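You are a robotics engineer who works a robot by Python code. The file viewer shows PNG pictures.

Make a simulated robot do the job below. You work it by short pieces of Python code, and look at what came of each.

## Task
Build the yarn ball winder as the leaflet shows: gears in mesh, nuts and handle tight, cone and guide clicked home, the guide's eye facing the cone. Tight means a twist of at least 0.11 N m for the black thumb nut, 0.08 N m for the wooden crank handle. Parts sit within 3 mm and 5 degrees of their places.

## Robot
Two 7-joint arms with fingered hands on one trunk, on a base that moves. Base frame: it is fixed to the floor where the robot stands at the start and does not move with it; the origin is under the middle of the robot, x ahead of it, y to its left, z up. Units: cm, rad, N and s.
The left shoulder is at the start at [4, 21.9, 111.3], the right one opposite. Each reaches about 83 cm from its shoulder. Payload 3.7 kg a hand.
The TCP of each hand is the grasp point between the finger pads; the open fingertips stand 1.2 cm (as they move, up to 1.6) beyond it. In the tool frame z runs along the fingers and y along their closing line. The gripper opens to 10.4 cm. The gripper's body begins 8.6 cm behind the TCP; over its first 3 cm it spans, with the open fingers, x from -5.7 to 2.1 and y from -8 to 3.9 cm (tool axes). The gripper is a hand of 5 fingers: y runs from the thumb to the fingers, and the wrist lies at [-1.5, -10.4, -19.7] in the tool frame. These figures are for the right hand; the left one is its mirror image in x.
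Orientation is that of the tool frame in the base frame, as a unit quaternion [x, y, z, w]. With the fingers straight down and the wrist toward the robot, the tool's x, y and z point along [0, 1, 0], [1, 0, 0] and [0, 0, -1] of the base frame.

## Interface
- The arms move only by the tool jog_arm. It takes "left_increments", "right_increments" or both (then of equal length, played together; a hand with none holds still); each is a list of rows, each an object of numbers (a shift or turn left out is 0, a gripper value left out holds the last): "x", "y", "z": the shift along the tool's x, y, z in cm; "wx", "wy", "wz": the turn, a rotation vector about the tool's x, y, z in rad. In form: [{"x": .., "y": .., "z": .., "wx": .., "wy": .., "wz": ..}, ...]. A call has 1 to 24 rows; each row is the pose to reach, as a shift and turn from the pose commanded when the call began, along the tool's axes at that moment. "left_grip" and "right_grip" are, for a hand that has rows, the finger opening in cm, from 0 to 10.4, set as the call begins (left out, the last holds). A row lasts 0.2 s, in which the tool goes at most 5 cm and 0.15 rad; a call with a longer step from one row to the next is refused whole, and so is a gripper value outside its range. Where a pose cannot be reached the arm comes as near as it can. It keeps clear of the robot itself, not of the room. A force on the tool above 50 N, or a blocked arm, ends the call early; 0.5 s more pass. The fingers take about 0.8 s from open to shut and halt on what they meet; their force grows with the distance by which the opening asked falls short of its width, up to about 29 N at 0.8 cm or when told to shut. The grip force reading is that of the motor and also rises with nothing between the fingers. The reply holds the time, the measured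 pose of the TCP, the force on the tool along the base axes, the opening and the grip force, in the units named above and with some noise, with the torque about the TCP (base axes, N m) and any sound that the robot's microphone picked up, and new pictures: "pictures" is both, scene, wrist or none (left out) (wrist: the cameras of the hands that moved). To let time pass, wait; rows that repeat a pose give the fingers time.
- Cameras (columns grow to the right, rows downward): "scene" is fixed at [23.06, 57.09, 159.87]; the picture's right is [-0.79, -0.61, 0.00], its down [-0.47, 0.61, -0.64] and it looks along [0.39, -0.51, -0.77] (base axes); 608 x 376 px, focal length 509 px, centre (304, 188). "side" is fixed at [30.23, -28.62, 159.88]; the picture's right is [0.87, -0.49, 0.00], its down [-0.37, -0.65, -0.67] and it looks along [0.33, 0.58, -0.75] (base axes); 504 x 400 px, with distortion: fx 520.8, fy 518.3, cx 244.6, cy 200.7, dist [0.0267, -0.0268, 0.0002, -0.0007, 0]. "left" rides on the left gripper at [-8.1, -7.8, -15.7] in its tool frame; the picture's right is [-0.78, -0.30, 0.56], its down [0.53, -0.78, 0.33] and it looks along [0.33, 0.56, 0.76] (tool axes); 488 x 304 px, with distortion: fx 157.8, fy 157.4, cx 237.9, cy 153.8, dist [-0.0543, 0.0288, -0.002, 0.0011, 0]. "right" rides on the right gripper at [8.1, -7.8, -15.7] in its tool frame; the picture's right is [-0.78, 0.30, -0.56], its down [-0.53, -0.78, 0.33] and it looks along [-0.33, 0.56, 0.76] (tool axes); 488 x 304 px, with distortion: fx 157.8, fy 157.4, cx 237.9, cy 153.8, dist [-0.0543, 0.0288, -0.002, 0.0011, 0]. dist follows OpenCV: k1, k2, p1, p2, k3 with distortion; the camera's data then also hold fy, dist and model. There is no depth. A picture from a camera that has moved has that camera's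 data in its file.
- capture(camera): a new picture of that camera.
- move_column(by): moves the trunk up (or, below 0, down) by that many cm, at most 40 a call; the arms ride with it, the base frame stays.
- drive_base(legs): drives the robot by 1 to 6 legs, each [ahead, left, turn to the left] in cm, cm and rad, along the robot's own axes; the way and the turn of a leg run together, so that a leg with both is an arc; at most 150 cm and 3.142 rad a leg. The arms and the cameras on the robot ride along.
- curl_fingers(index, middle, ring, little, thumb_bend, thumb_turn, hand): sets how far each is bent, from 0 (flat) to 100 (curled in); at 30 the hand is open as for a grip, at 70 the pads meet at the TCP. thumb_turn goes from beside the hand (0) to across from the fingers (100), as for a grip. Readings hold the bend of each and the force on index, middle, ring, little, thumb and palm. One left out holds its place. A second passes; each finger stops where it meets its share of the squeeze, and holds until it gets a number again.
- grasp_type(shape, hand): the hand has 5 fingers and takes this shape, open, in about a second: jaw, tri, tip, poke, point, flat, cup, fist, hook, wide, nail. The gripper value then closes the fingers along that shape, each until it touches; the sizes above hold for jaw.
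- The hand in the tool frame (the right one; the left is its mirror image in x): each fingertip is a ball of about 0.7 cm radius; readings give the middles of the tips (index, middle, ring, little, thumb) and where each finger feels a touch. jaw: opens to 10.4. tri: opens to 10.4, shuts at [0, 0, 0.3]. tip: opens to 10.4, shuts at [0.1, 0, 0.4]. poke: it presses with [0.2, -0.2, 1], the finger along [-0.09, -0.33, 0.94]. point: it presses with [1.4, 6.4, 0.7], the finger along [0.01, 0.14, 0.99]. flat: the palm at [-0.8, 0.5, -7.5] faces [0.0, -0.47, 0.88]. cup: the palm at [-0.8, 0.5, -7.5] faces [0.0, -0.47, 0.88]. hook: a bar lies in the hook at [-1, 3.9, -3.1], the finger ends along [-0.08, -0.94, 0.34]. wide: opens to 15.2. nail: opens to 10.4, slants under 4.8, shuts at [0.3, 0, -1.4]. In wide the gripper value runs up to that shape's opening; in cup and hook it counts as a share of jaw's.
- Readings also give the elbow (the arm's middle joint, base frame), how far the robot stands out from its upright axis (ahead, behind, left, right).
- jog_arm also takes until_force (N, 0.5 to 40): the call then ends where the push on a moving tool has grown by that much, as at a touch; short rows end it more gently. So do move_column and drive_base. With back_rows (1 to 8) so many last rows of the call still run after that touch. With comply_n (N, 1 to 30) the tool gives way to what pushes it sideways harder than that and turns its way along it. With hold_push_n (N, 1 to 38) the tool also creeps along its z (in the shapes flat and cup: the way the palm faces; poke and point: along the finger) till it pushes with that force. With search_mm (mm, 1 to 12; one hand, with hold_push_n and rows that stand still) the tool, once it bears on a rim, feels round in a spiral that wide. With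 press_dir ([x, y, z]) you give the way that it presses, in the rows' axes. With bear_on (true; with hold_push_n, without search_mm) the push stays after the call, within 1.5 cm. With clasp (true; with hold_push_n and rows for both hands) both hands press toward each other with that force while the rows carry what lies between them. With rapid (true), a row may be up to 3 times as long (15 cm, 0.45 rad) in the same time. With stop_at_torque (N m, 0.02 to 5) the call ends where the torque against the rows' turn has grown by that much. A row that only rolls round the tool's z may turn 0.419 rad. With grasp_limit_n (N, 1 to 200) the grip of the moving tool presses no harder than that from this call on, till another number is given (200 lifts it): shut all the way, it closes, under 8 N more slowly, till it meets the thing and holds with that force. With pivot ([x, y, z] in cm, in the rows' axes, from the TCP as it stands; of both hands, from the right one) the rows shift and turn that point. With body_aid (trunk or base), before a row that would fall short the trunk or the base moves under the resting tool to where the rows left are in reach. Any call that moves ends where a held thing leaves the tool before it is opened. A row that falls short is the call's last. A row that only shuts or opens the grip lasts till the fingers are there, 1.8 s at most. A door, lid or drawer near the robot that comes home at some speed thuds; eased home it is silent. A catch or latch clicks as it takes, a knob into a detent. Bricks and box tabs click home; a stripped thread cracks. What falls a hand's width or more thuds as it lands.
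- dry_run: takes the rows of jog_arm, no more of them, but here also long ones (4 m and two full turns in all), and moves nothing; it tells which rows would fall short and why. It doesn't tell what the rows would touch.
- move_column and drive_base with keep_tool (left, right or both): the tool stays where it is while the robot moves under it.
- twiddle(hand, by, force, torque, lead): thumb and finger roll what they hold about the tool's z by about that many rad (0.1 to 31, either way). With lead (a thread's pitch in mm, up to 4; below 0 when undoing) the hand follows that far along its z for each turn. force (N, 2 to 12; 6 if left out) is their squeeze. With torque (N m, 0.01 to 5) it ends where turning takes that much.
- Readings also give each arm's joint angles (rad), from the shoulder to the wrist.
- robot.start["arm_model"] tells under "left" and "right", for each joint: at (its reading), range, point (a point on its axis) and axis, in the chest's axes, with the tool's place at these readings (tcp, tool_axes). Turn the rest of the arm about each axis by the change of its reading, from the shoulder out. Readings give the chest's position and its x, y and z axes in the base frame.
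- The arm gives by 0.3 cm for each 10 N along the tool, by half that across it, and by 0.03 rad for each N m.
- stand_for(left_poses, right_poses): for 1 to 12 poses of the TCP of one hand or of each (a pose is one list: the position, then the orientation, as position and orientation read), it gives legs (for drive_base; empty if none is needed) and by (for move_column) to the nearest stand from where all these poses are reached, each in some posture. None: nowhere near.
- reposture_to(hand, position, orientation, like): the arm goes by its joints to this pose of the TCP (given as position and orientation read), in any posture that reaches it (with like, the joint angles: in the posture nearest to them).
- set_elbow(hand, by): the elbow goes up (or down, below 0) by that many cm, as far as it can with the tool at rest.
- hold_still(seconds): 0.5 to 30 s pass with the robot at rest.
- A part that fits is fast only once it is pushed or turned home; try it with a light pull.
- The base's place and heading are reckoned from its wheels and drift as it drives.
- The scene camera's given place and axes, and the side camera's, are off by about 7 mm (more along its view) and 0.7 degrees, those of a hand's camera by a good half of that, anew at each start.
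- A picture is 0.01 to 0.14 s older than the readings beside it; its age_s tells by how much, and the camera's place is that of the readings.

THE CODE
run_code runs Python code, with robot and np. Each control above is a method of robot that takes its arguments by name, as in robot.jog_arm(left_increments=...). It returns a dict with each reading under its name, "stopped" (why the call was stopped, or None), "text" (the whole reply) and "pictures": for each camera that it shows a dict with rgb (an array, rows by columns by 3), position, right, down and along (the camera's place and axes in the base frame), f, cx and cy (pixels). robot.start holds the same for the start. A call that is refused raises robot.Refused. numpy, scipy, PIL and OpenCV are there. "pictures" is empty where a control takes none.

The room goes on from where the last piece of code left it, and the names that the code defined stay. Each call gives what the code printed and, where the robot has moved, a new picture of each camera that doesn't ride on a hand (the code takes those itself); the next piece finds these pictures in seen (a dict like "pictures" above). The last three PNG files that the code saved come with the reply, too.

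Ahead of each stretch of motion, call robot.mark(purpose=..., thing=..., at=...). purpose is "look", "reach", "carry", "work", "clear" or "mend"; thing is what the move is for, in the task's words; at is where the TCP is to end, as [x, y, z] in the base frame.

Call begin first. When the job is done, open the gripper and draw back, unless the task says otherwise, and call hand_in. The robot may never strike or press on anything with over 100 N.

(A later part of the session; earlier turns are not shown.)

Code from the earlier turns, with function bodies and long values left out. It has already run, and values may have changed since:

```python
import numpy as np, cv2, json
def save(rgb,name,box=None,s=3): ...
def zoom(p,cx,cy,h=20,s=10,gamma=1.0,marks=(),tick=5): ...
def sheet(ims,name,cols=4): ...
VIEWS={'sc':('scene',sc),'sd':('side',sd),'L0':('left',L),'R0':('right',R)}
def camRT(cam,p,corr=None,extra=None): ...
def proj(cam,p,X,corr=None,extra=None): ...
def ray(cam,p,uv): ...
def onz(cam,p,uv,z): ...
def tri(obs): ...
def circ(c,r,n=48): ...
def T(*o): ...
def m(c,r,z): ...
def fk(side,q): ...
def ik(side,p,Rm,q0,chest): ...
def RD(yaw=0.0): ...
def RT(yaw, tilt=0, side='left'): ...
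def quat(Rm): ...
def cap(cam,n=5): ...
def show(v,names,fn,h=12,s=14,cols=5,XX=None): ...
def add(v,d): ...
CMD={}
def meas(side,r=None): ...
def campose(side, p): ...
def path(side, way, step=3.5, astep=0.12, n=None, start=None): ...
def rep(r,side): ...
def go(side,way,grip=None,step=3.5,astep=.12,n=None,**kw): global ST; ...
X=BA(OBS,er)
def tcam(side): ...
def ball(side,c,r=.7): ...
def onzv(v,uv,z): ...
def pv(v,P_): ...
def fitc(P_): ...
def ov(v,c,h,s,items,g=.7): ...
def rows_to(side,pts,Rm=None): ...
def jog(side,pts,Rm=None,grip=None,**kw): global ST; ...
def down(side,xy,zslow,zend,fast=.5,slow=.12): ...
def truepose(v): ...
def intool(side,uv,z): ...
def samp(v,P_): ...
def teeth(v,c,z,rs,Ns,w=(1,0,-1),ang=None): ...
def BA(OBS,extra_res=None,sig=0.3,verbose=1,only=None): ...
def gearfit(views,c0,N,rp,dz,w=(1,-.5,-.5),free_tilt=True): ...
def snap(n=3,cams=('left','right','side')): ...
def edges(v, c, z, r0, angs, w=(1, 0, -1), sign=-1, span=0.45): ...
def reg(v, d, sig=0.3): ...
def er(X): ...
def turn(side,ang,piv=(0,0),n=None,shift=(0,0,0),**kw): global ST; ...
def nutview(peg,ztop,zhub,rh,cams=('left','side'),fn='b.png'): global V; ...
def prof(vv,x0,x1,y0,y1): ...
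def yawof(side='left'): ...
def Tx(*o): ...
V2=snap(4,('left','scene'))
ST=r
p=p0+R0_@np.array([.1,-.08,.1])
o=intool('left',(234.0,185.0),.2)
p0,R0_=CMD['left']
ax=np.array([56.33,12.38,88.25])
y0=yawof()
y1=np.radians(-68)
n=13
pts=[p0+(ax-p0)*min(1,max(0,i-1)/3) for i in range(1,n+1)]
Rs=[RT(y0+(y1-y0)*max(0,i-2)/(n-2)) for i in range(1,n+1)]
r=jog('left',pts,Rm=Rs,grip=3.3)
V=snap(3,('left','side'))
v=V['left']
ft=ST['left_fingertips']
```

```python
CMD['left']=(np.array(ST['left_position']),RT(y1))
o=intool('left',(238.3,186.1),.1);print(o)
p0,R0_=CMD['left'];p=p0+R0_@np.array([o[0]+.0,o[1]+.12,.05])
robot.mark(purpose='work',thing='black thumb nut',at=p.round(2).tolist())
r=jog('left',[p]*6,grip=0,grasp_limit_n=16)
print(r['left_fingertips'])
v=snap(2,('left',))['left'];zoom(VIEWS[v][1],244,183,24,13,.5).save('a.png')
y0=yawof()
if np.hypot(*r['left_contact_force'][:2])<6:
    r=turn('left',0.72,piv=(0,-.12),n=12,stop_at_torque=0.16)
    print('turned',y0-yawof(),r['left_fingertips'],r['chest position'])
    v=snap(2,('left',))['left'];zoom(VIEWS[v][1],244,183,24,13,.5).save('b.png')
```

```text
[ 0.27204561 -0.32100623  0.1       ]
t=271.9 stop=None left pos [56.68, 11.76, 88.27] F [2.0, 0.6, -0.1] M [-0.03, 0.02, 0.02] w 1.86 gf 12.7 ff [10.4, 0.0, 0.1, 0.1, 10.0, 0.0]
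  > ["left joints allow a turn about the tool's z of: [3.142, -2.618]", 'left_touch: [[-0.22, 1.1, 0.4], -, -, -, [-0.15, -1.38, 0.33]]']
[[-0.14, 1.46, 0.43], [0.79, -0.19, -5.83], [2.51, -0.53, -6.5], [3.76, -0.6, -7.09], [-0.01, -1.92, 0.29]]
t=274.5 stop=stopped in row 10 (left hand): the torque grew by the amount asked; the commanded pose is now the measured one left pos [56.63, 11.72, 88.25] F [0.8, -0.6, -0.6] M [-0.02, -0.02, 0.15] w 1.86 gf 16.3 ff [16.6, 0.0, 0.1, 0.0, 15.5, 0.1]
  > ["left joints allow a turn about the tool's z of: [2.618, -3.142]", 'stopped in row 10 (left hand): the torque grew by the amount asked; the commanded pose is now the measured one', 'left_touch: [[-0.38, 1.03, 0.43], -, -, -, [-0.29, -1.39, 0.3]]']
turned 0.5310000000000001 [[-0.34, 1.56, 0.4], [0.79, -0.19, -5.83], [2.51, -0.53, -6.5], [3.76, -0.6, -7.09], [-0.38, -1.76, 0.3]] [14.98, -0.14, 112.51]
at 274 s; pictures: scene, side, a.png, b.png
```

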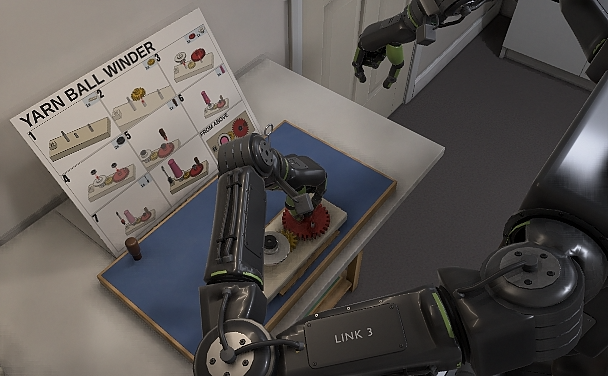

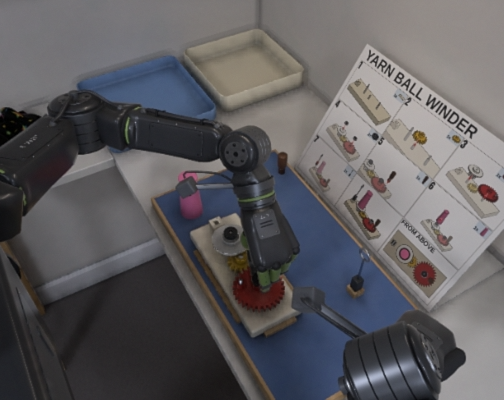

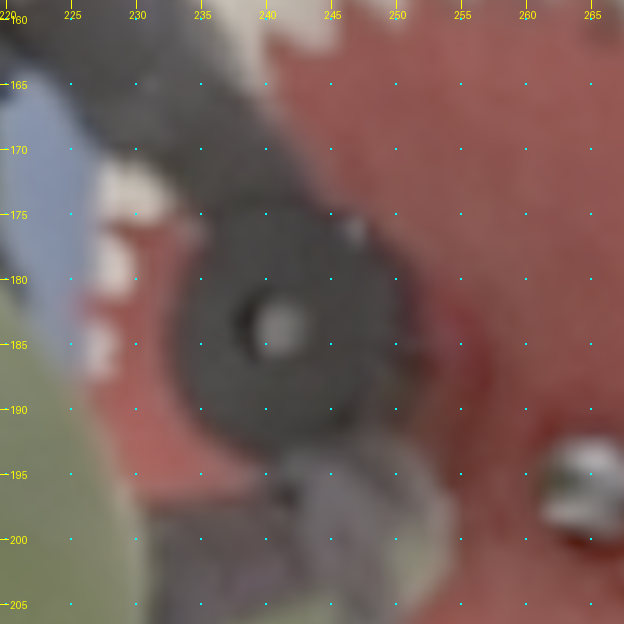

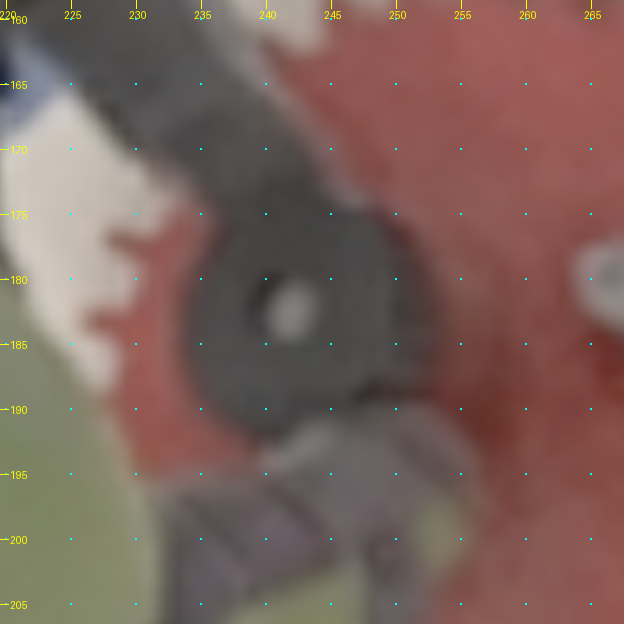

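```python
p=CMD['left'][0].copy()
robot.mark(purpose='clear',thing='black thumb nut',at=(p+[0,0,2.5]).round(2).tolist())
r=jog('left',[p+[0,0,.0],p+[0,0,.03],p+[0,0,.12],p+[0,0,.9],p+[0,0,2.4]],grip=3.2)
h=[76.0,35.5,91.2]
robot.mark(purpose='reach',thing='wooden crank handle',at=h)
r=go('left',[(p+[1.5,1.5,5],RT(-1.5)),([72,31,94],RT(-.4)),(h,RT(-.2))],step=3.6,astep=.135)
print(r['left_joint angles'],r['chest position'])
V=snap(4,('left','side','scene','right'));v=V['left'];print(V)
save(VIEWS[v][1]['rgb'],'a.png',None,3)
sdv=VIEWS[V['side']][1];scv=VIEWS[V['scene']][1]
sheet([zoom(sdv,*c,h=16,s=12,gamma=g) for c,g in [((283,163),.6),((189,178),1),((217,224),1),((231,234),.6),((251,283),.7),((356,285),.6),((364,257),.8),((436,337),1)]],'b.png')
sheet([zoom(scv,*c,h=16,s=12,gamma=g) for c,g in [((133,248),.6),((217,297),1),((248,276),1),((269,241),.6),((309,215),.7),((271,159),.6),((269,131),.8),((285,122),1)]],'c.png')
```

```text
t=277.2 stop=None left pos [56.7, 11.87, 90.56] F [-1.3, -0.3, 0.0] M [-0.01, 0.05, -0.01] w 3.11 gf 0.0 ff [0.0, 0.1, 0.0, 0.0, 0.0, 0.0]
  > ["left joints allow a turn about the tool's z of: [2.443, -3.316]"]
t=281.6 stop=None left pos [76.3, 35.43, 91.14] F [-0.1, -0.1, 0.4] M [-0.04, 0.02, 0.01] w 3.06 gf 0.0 ff [0.0, 0.0, 0.0, 0.0, 0.1, 0.0]
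  > ["left joints allow a turn about the tool's z of: [1.047, -2.094]"]
[1.342, 0.972, -1.26, 1.335, 1.321, -1.018, 0.159] [14.99, 0.06, 112.69]
{'left': 'le78', 'side': 'si79', 'scene': 'sc80', 'right': 'ri81'}
at 282 s; pictures: scene, side, a.png, b.png, c.png
```

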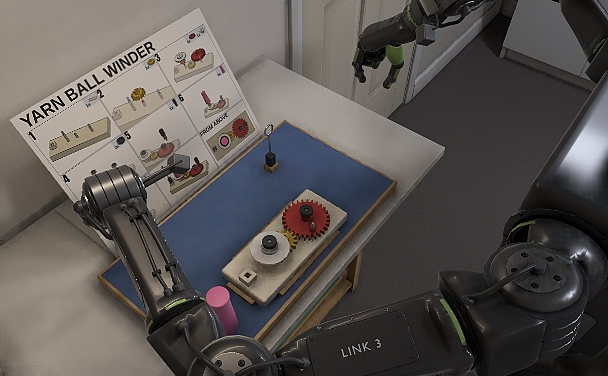

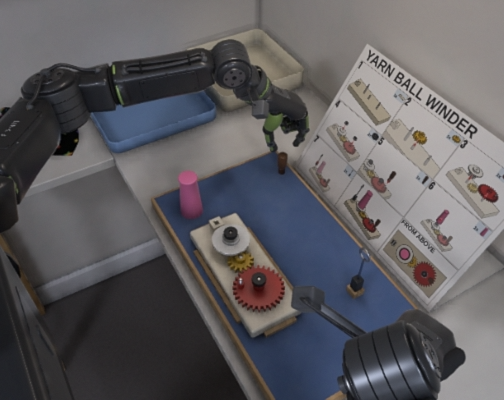

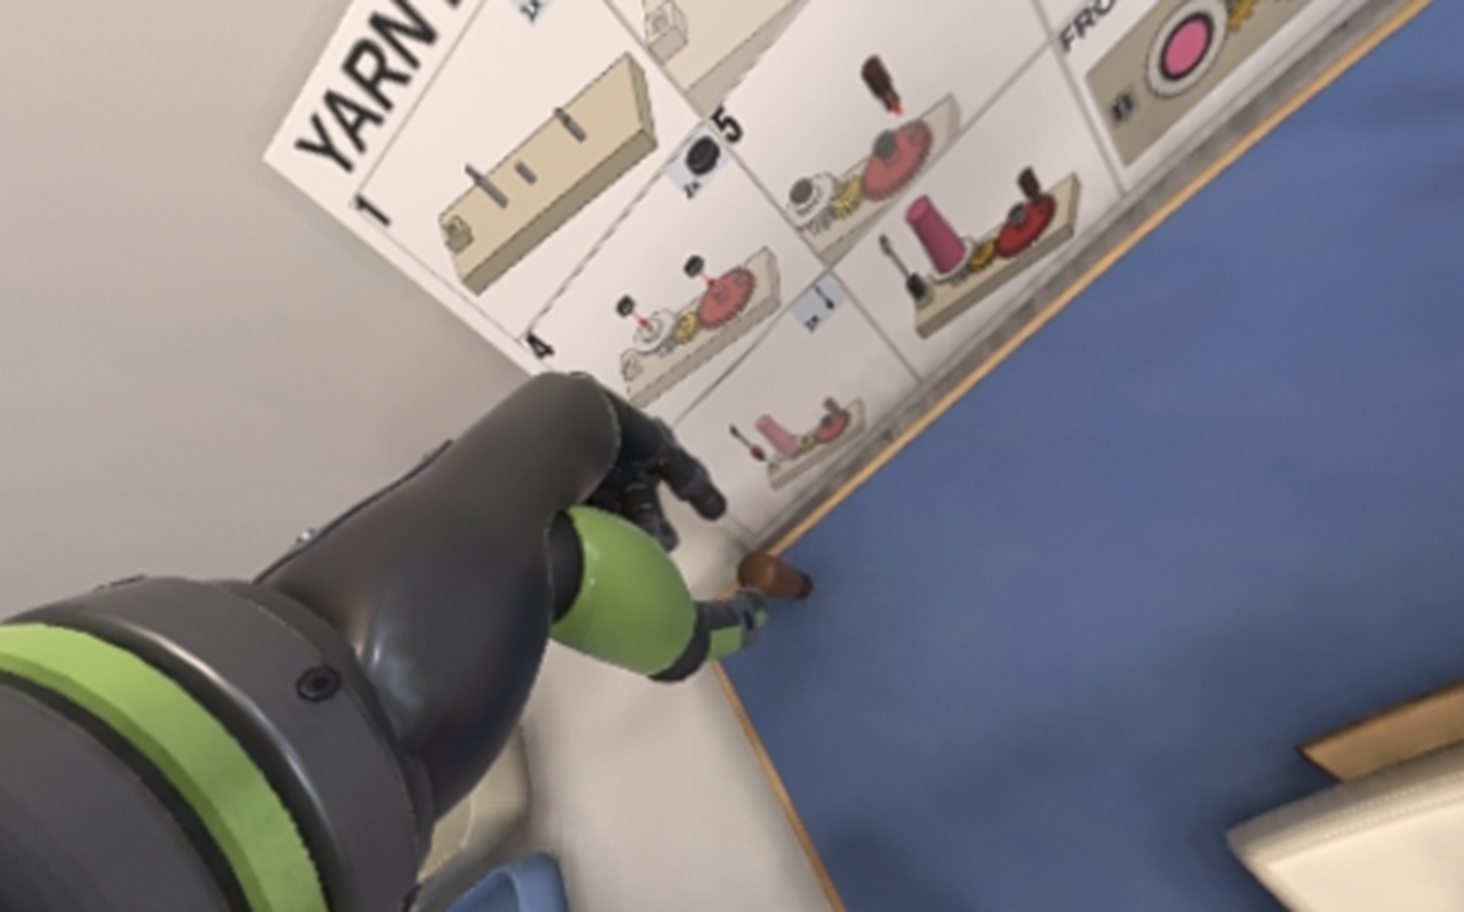

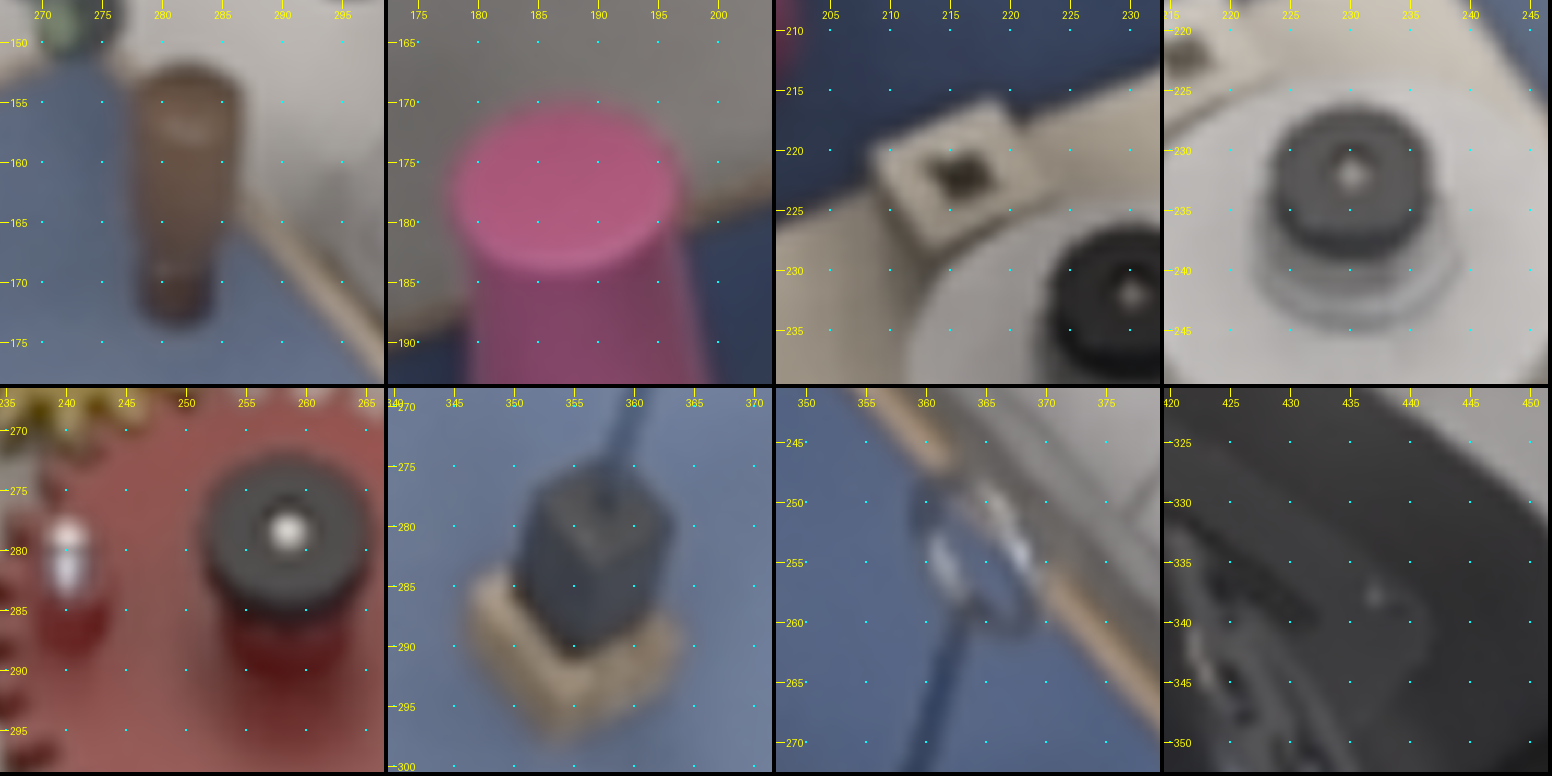

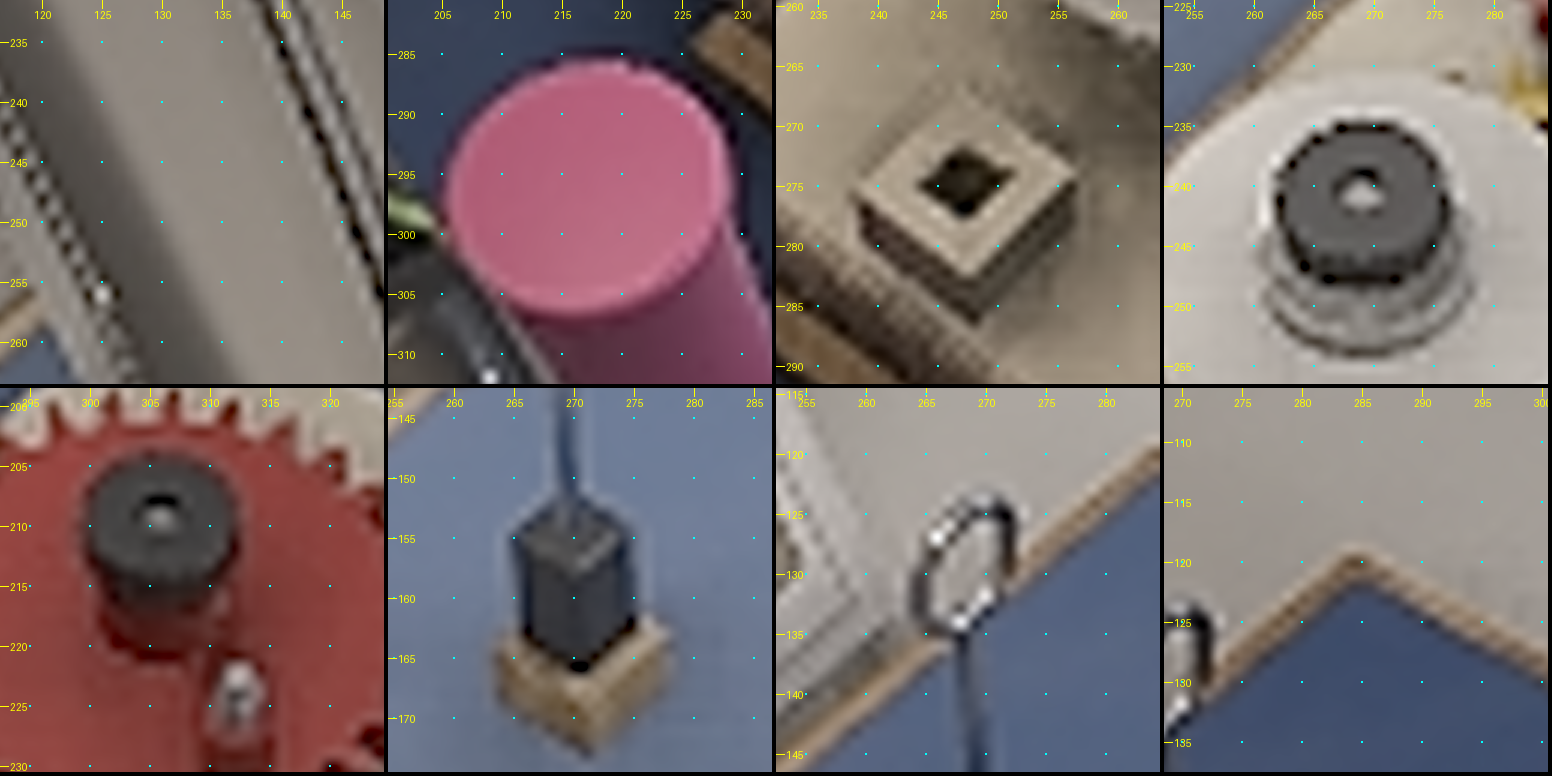

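```python
s_,c_=V['side'],V['scene']
N={}
for n_,a,b in [('cone',(187.4,177.1),(217.2,296.2)),('sock',(215.9,222.0),(247.0,274.8)),('n1',(230.1,231.6),(268.9,240.3)),('n2',(258.4,278.1),(305.9,209.0)),('stud',(240.1,278.5),(312.3,222.6)),('gblk',(357.3,278.3),(269.9,154.7)),('gring',(364.2,254.5),(268.1,129.6))]:
    print(n_,end='');N[n_]=Tx((s_,a),(c_,b))
print({k:X[k].round(2).tolist() for k in('cone','sock','gblk','gring')})
print('old handle',T(('sc',(130.0,242.3)),('sd',(281.6,154.6))),T(('sc',(136.6,257.6)),('sd',(280.2,171.2))))
def hmodel(c,z0):
    return [m(c,.62,z0),m(c,.62,z0+1.0),m(c,.95,z0+4.5),m(c,.8,z0+5.05)]
c=[76.35,35.3]
sheet([ov(v,np.r_[c,85.5],20,16,hmodel(c,82.75),.55),ov(s_,np.r_[c,85.5],20,16,hmodel(c,82.75),.55),ov('le38',np.r_[76.2,35.55,85.5],20,16,hmodel([76.2,35.55],82.75),.55),zoom(VIEWS[v][1],88,53,10,16,1,[pv(v,X['leafTL'])])],'a.png',2)
print(truepose(v)[0],CMD['left'][0])
```

```text
cone  tri [55.17 35.43 91.99] [[-0.1, 0.1], [-0.1, -0.0]]
sock  tri [56.79 27.68 86.14] [[0.1, -0.1], [0.1, 0.0]]
n1  tri [56.71 21.87 89.67] [[0.1, -0.1], [0.1, 0.1]]
n2  tri [56.54 11.93 88.29] [[0.1, -0.1], [0.1, 0.1]]
stud  tri [53.94 13.48 88.05] [[-0.0, 0.0], [-0.0, -0.0]]
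gblk  tri [71.43  4.52 86.78] [[-0.0, 0.0], [-0.0, -0.0]]
gring  tri [71.44  4.5  93.6 ] [[0.1, -0.1], [0.1, 0.1]]
{'cone': [55.08, 35.74, 91.98], 'sock': [56.65, 28.02, 86.12], 'gblk': [71.13, 4.64, 86.8], 'gring': [71.19, 4.63, 93.65]}
old handle [76.28130705 35.85547287 87.58354943] [76.27784344 35.90504257 82.76809866]
[76.4445637  35.26496466 91.10441778] [76.  35.5 91.2]
at 282 s; pictures: a.png
```

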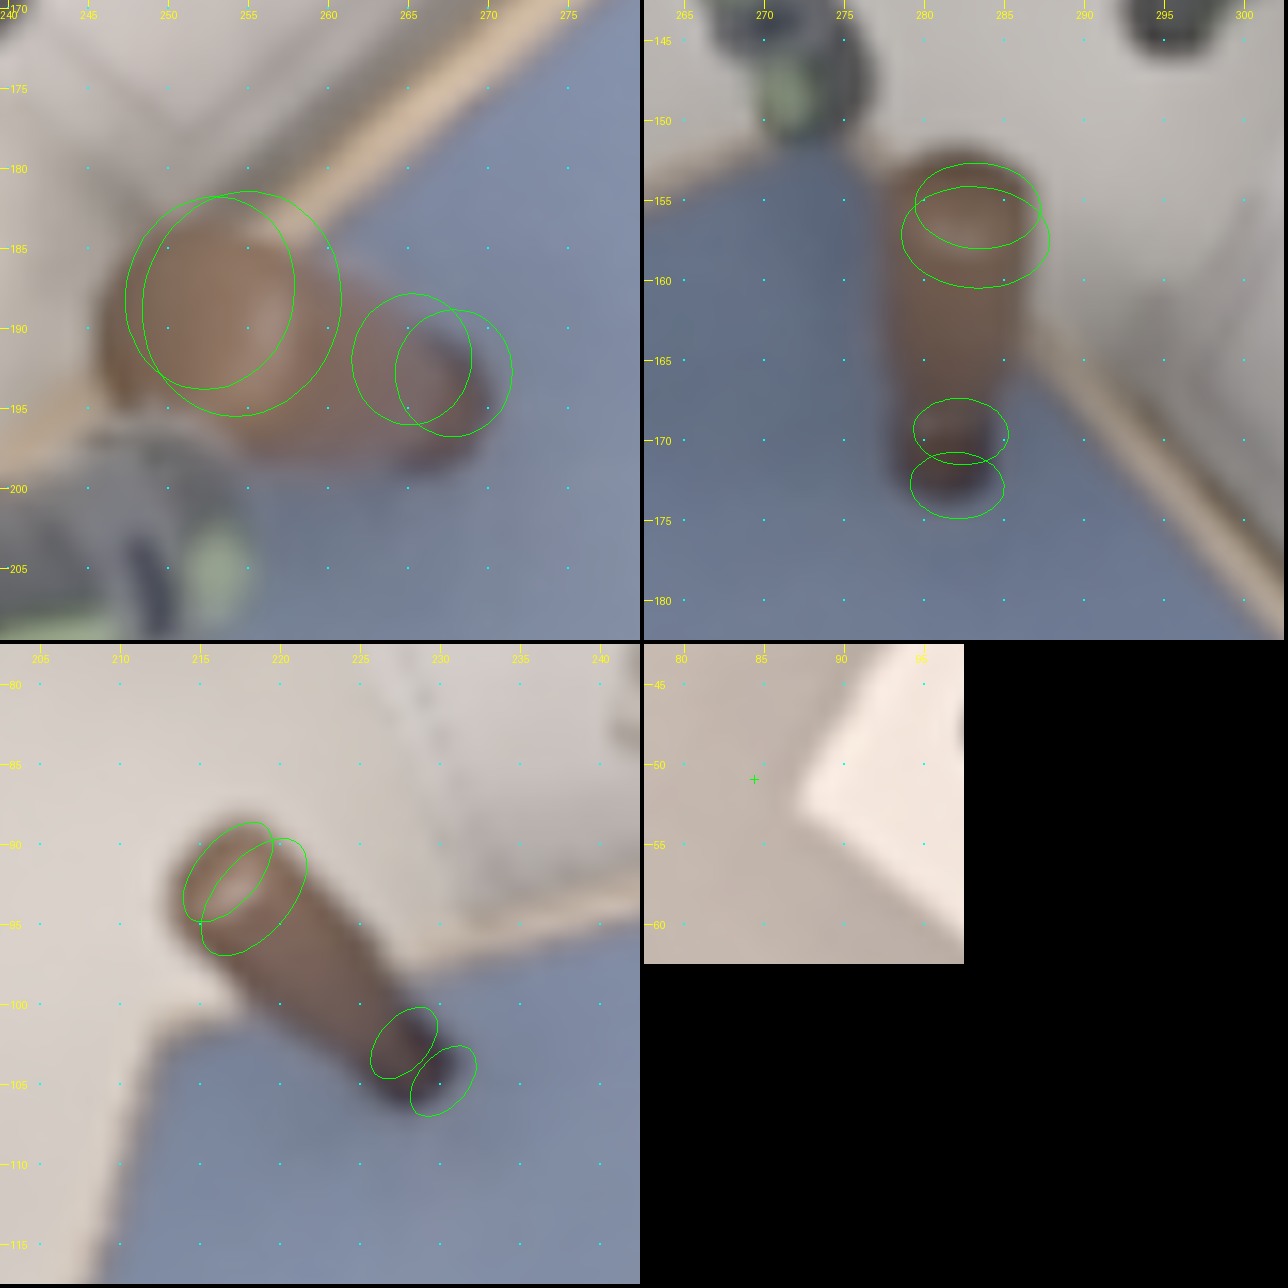

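```python
o1=intool('left',(266.5,195.0),8.35);o2=intool('left',(251.0,190.0),3.35);print(o1,o2)
o=(o1+o2)/2
p0,R0_=CMD['left'];t=p0+R0_@np.array([o[0]+.02,o[1]+.08,4.25]);print(t)
robot.mark(purpose='reach',thing='wooden crank handle',at=t.round(2).tolist())
pts=[p0+(t-p0)*np.array([min(1,2*a),min(1,2*a),a]) for a in (.1,.28,.5,.72,.9,1)]
r=jog('left',pts)
V=snap(3,('left','side'));v=V['left'];ft=ST['left_fingertips']
tm=lambda o:[proj('left',tcam('left'),circ([o[0],o[1],z],rr)) for z,rr in((-.9,.8),(-.35,.95),(3.1,.62),(4.1,.62))]
sheet([zoom(VIEWS[v][1],244,184,24,13,.5,[ball('left',ft[0]),ball('left',ft[4])]+tm((-.02,-.08))),zoom(VIEWS[V['side']][1],282,160,24,13,.6)],'a.png',2)
```

```text
[ 0.34940552 -0.30589228  8.35      ] [ 0.35357945 -0.248133    3.35      ]
[75.88071866 35.90322774 86.95      ]
t=283.2 stop=None left pos [76.15, 35.93, 86.91] F [0.0, 0.8, -0.7] M [0.0, 0.01, -0.03] w 3.06 gf 0.0 ff [0.0, 0.0, 0.0, 0.0, 0.0, 0.0]
  > ["left joints allow a turn about the tool's z of: [1.047, -2.094]"]
at 283 s; pictures: scene, side, a.png
```

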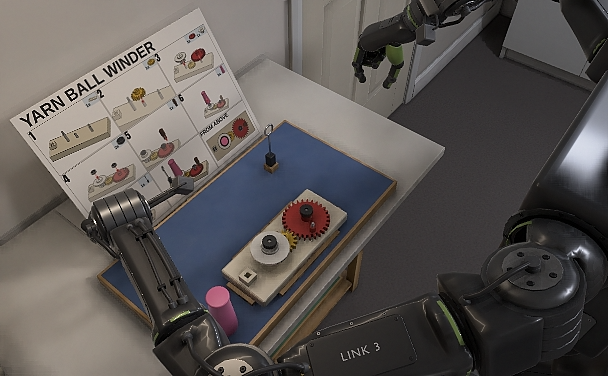

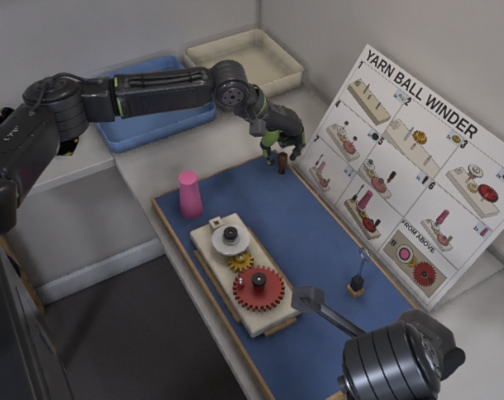

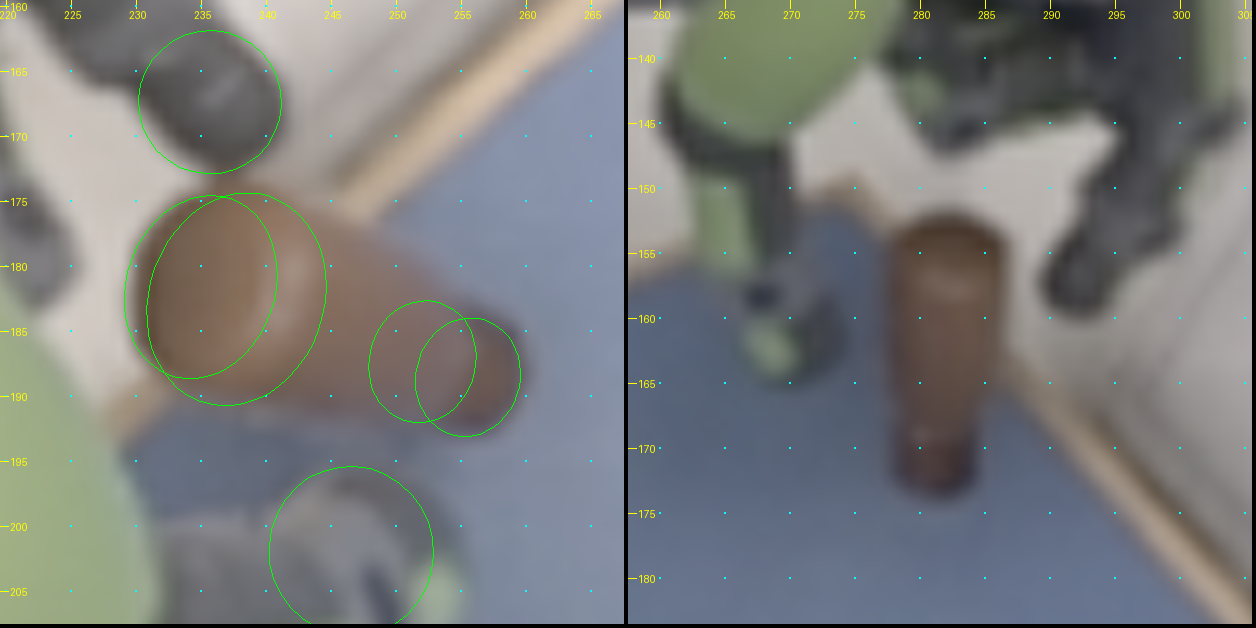

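```python
p0,R0_=CMD['left'];p=p0+R0_@np.array([-.04,0,0])
r=jog('left',[p]*6,grip=0,grasp_limit_n=12)
if r['left_gripper_force']>5 and r['left_grip_width']>1.0:
    h=[N['stud'][0]-.3,N['stud'][1]+.15,93.4]
    robot.mark(purpose='carry',thing='wooden crank handle',at=h)
    r=go('left',[(p+[-.3,-.3,5],None),([68,28,95],None),([55.5,15.5,95],RT(-.3)),(h,RT(-.3))],step=3,astep=.11)
    print(r['left_fingertips'],r['chest position'])
    V=snap(4,('left','side','right','scene'));v=V['left'];print(V)
    save(VIEWS[v][1]['rgb'],'a.png',None,3)
    c=N['stud'];it=hmodel(c,89.25)+[c]
    sheet([zoom(VIEWS[v][1],248,184,24,13,.5,tm((-.02,-.08))),ov(V['side'],c+[0,0,3],24,13,it,.6),ov(V['right'],c+[0,0,3],39,8,it,.6),ov(V['scene'],c+[0,0,3],24,13,it,.6)],'b.png',2)
```

```text
t=285.3 stop=None left pos [76.11, 35.99, 87.03] F [0.3, -0.9, -0.6] M [-0.02, 0.0, -0.04] w 1.6 gf 11.4 ff [11.1, 0.1, 0.1, 0.0, 11.2, 0.1]
  > ["left joints allow a turn about the tool's z of: [1.047, -2.094]", 'left_touch: [[0.0, 0.98, 0.39], -, -, -, [-0.05, -1.14, 0.25]]']
t=289.7 stop=None left pos [53.87, 13.67, 93.54] F [-0.7, 0.9, 0.1] M [0.02, 0.01, 0.03] w 1.6 gf 11.6 ff [10.8, 0.1, 0.0, 0.0, 11.1, 0.1]
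  > ["left joints allow a turn about the tool's z of: [4.014, -1.745]", 'left_touch: [[-0.03, 0.98, 0.39], -, -, -, [0.03, -1.0, 0.29]]']
[[0.01, 1.4, 0.37], [0.91, -0.27, -5.76], [2.5, -0.55, -6.48], [3.7, -0.55, -7.04], [-0.04, -1.61, 0.33]] [14.94, -0.05, 112.23]
{'left': 'le84', 'side': 'si85', 'right': 'ri86', 'scene': 'sc87'}
at 290 s; pictures: scene, side, a.png, b.png
```

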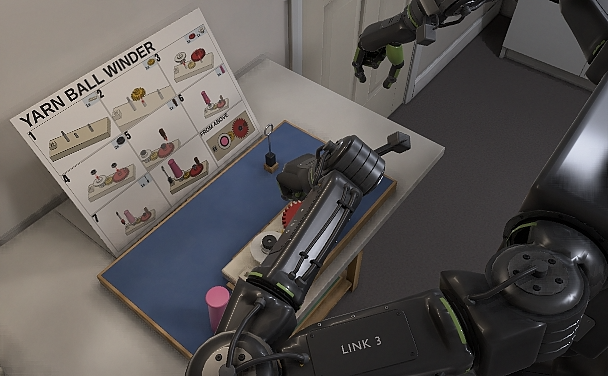

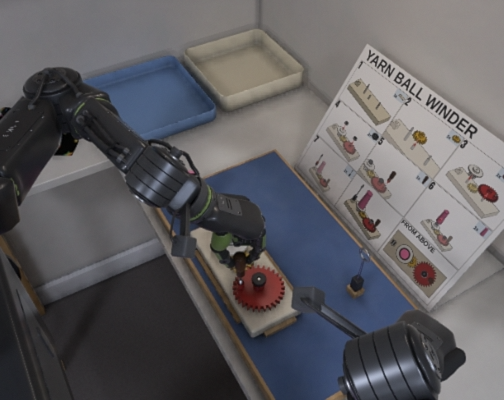

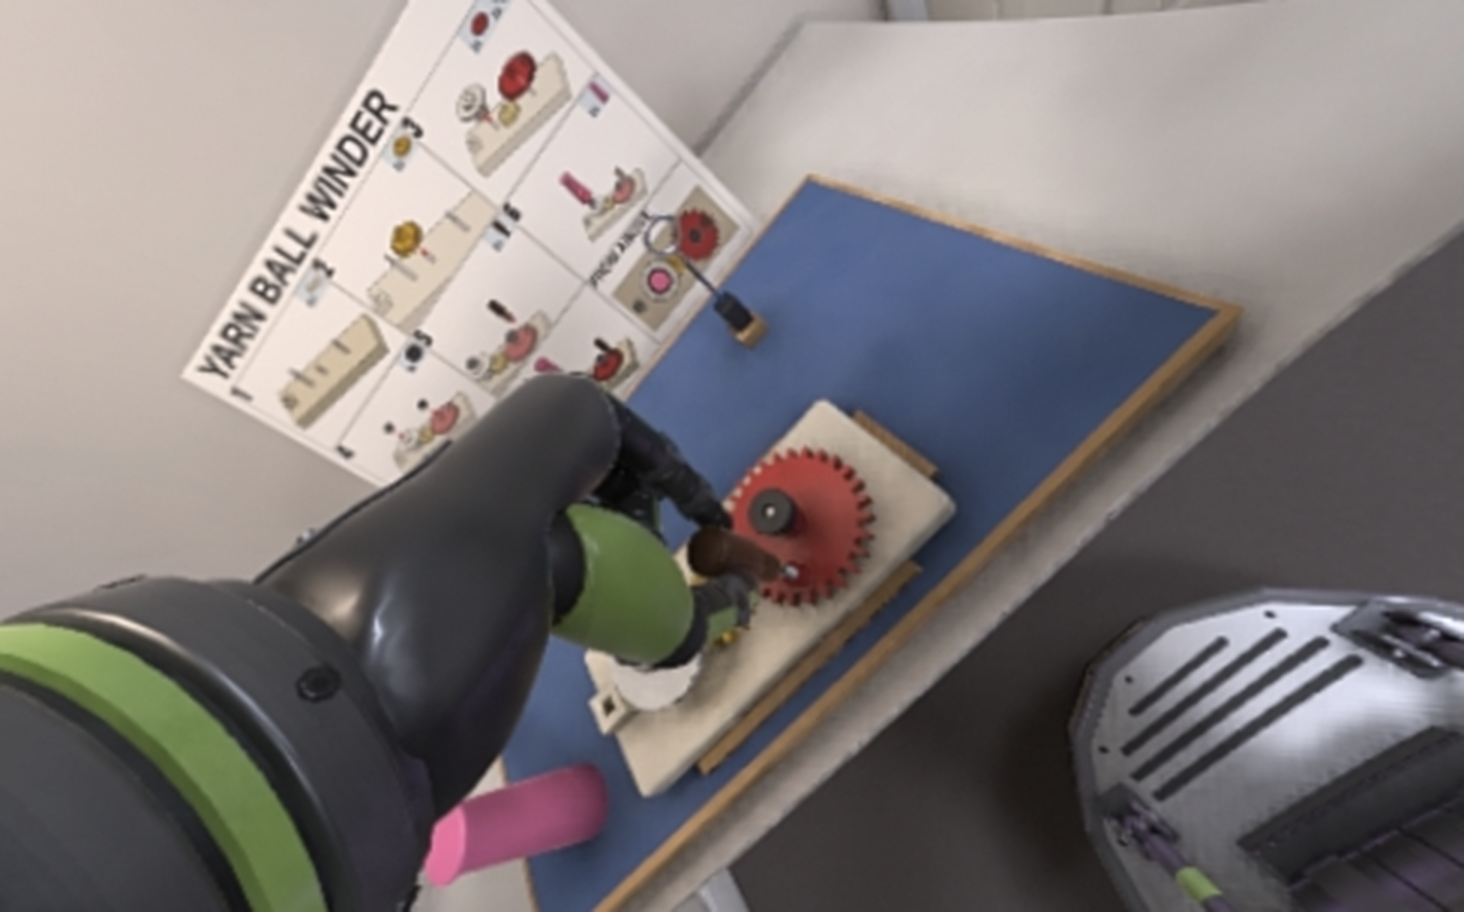

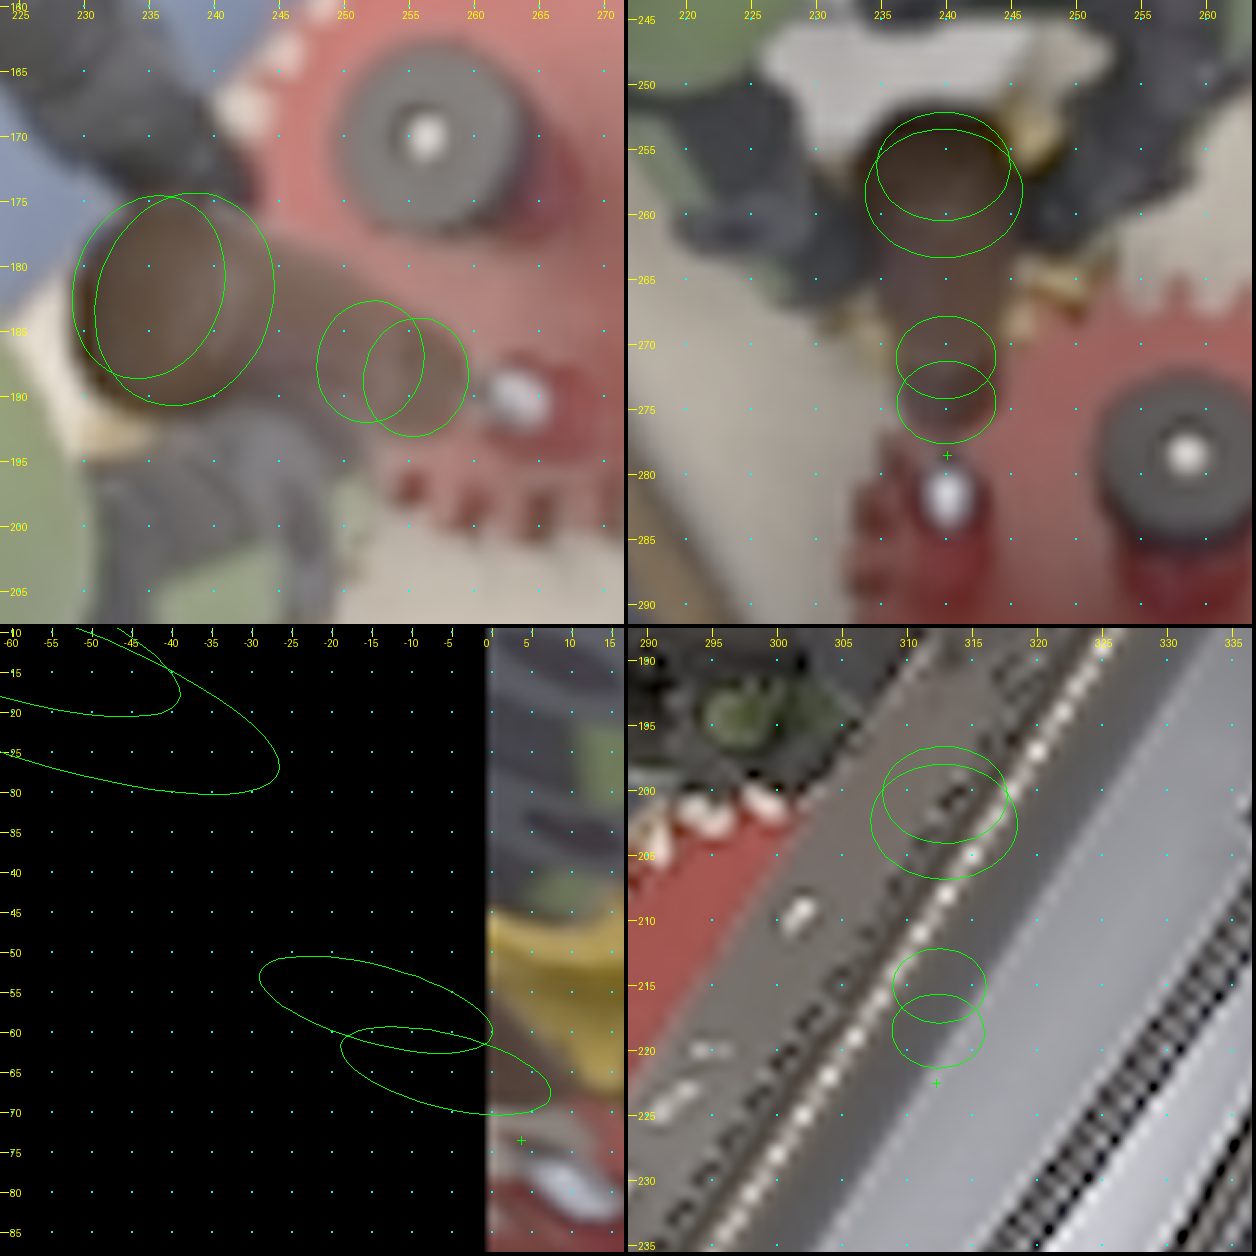

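```python
s0='si79';c0_='sc80'
X['n2tip']=Tx((s0,(258.45,278.4)),(c0_,(305.9,209.3)));X['sockN']=N['sock']
X['matFRn']=onzv(c0_,(284.7,121.8),X['matFR'][2]);X['matNRn']=X['matNR']+[.22,-.3,0]
show(v,['n2tip','sockN','matFRn','leafTL'],'c.png',h=10,s=16)
def enh(vv,cx,cy,h,s,w,marks=()):
    p=dict(VIEWS[vv][1]);g=p['f32']@np.array(w,float);sub=g[int(cy)-h:int(cy)+h,max(0,int(cx)-h):int(cx)+h];lo,hi=np.percentile(sub,[2,98])
    p['f32']=np.repeat((np.clip((g-lo)/(hi-lo),0,1)*255)[...,None],3,2).astype(np.float32);return zoom(p,cx,cy,h,s,1,marks)
def ratio(vv,cx,cy,h,s,marks=()):
    p=dict(VIEWS[vv][1]);f=p['f32']+3;g=f[...,0]/f[...,1];p['f32']=np.repeat((np.clip((g-.9)/(2.2),0,1)*255)[...,None],3,2).astype(np.float32);return zoom(p,cx,cy,h,s,1,marks)
sheet([ratio(v,250,185,22,14),zoom(VIEWS[v][1],250,185,22,14,.45),ratio(V['side'],240,268,22,14),zoom(VIEWS[V['side']][1],240,268,22,14,.45)],'a.png',2)
```

```text
tri [56.55 11.93 88.2 ] [[0.1, -0.1], [0.1, 0.1]]
at 290 s; pictures: c.png, a.png
```

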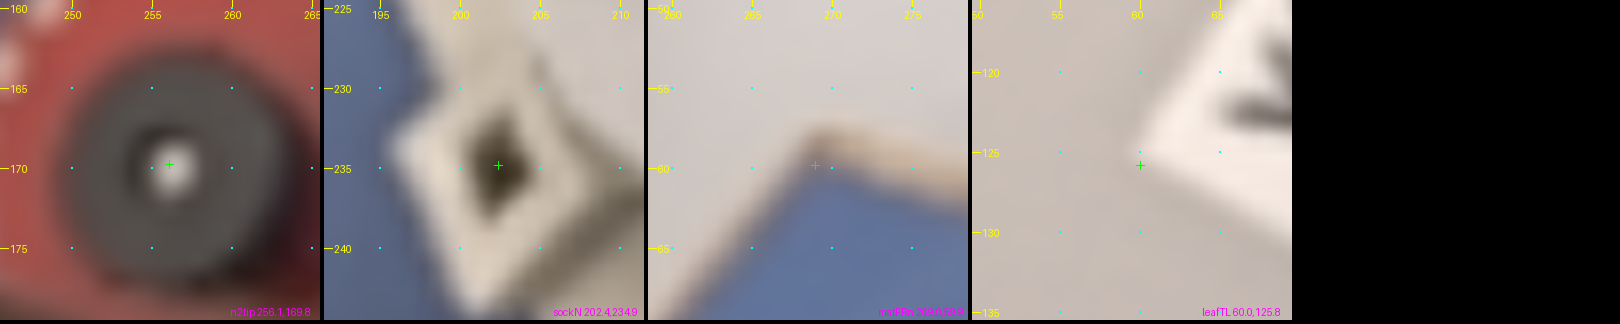

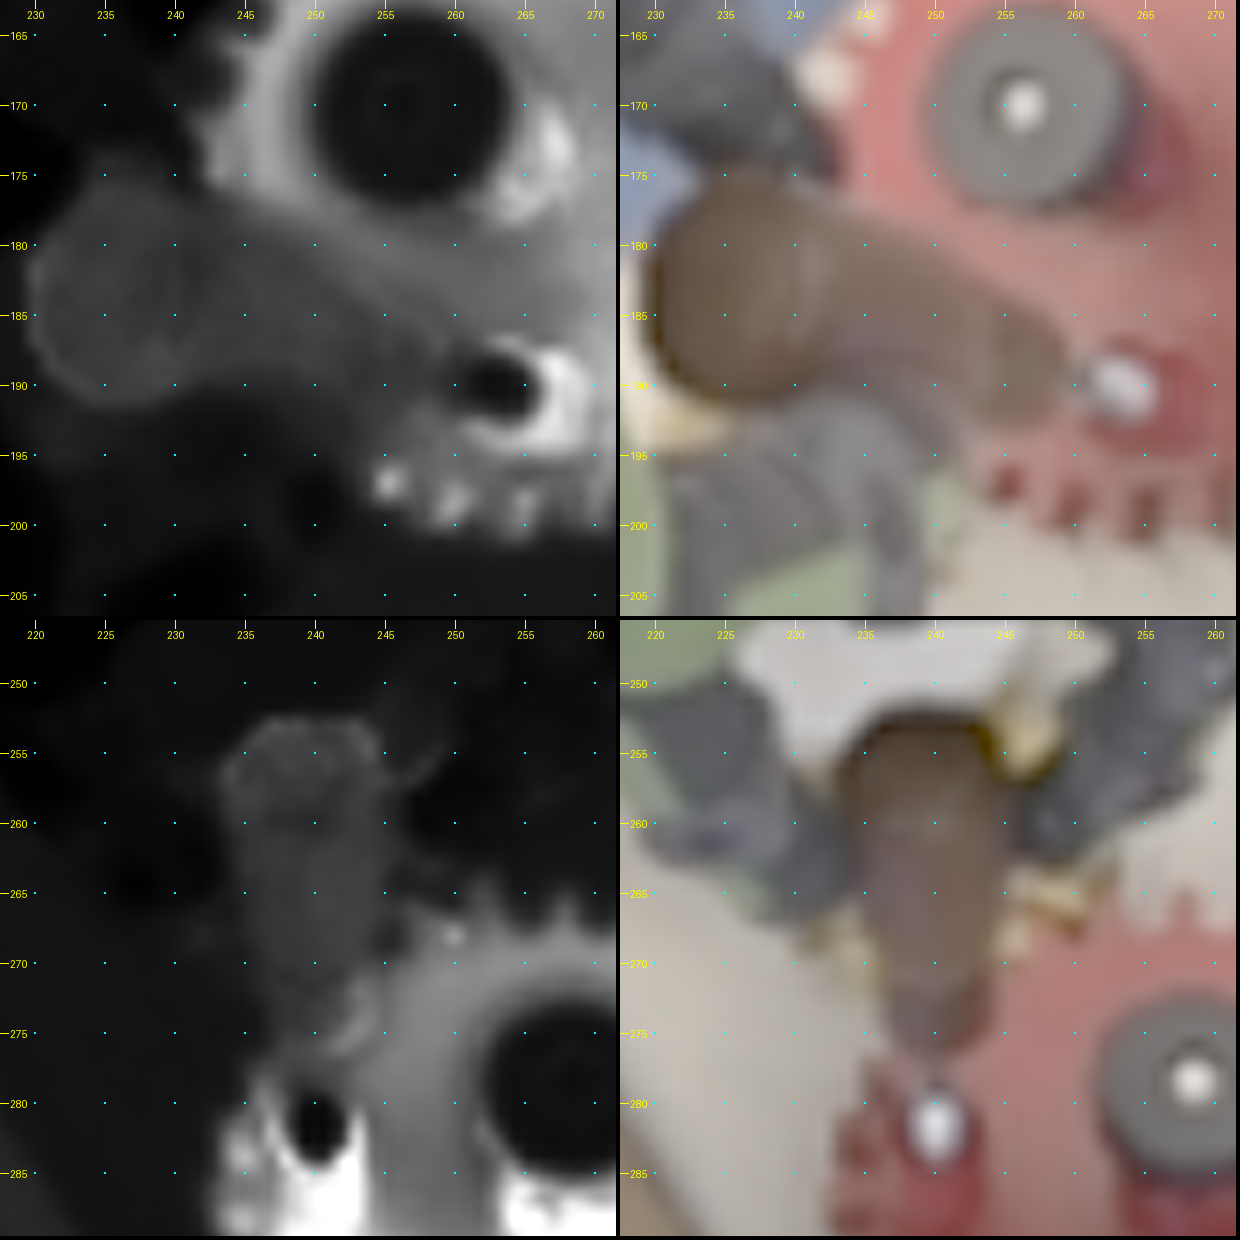

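```python
p,Rm=reg(v,{'n2tip':(256.3,170.0),'sockN':(202.5,235.0),'matFRn':(269.3,60.3),'leafTL':(59.3,125.3)})
hb=Tx((v,(255.3,188.9)),(V['side'],(240.2,273.7)))
ht=Tx((v,(235.3,183.2)),(V['side'],(239.3,256.0)))
sb=Tx((v,(263.8,190.4)),(V['side'],(240.0,282.7)))
hb2=p+Rm@intool('left',(255.3,188.9),4.15);print(hb2,Rm.T@(hb-p),Rm.T@(ht-p),N['stud'],onzv(v,(263.8,190.4),86.95))
```

```text
res [ 0.   0.  -0.2  0.  -0.1 -0.2  0.1  0.1] ex [-0.103 -0.014  0.019  0.     0.003 -0.002]
true [53.98 13.52 93.62] cmd [53.64 13.63 93.4 ] [-0.1  0.1  0.5]
  tri [54.1  13.71 89.07] [[0.0, 0.0], [0.0, -0.0]]
  tri [54.02 13.78 94.  ] [[0.1, 0.0], [0.0, -0.1]]
  tri [53.89 13.38 87.03] [[0.2, 0.1], [0.1, -0.2]]
[53.90778557 13.59939202 89.47123164] [0.2039914 0.0467562 4.5557433] [ 0.25743586 -0.04245293 -0.37934269] [53.93934037 13.48382333 88.05318396] [53.95416505 13.41447773 86.95      ]
at 290 s; pictures: none, as the robot has not moved
```

```python
p=CMD['left'][0].copy();xy=[p[0]+.02,p[1]-.15];z0=ST['left_position'][2]
robot.mark(purpose='carry',thing='wooden crank handle',at=xy+[91.5])
zs=np.r_[93.15,92.8,92.5,np.arange(92.3,90.7,-.1)]
r=jog('left',[xy+[z] for z in zs],until_force=2.5)
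print('travel',z0-r['left_position'][2],r['left_fingertips'])
V=snap(3,('left','side','right'));v=V['left']
c=N['stud'];it=hmodel(c,87.5)
sheet([zoom(VIEWS[v][1],248,184,24,13,.45,tm((-.02,-.08))),ov(V['side'],c+[0,0,2],20,16,[],.45),zoom(VIEWS[V['right']][1],24,68,24,13,.45)],'b.png',2)
```

```text
t=291.9 stop=stopped in row 8 (left hand): the force on the tool changed by as much as was asked; the commanded pose now lies on the row's line, as far along as the tool got left pos [53.7, 13.54, 92.28] F [0.6, -0.1, -0.1] M [0.0, -0.02, 0.03] w 1.6 gf 12.5 ff [11.2, 0.0, 0.0, 0.0, 11.5, 0.0]
  > ["left joints allow a turn about the tool's z of: [4.014, -1.745]", "stopped in row 8 (left hand): the force on the tool changed by as much as was asked; the commanded pose now lies on the row's line, as far along as the tool got", 'left_touch: [[0.04, 1.06, 0.42], -, -, -, [-0.04, -1.09, 0.3]]']
travel 1.2600000000000051 [[0.01, 1.4, 0.37], [0.91, -0.27, -5.76], [2.5, -0.55, -6.48], [3.7, -0.55, -7.04], [-0.04, -1.61, 0.33]]
at 292 s; pictures: scene, side, b.png
```

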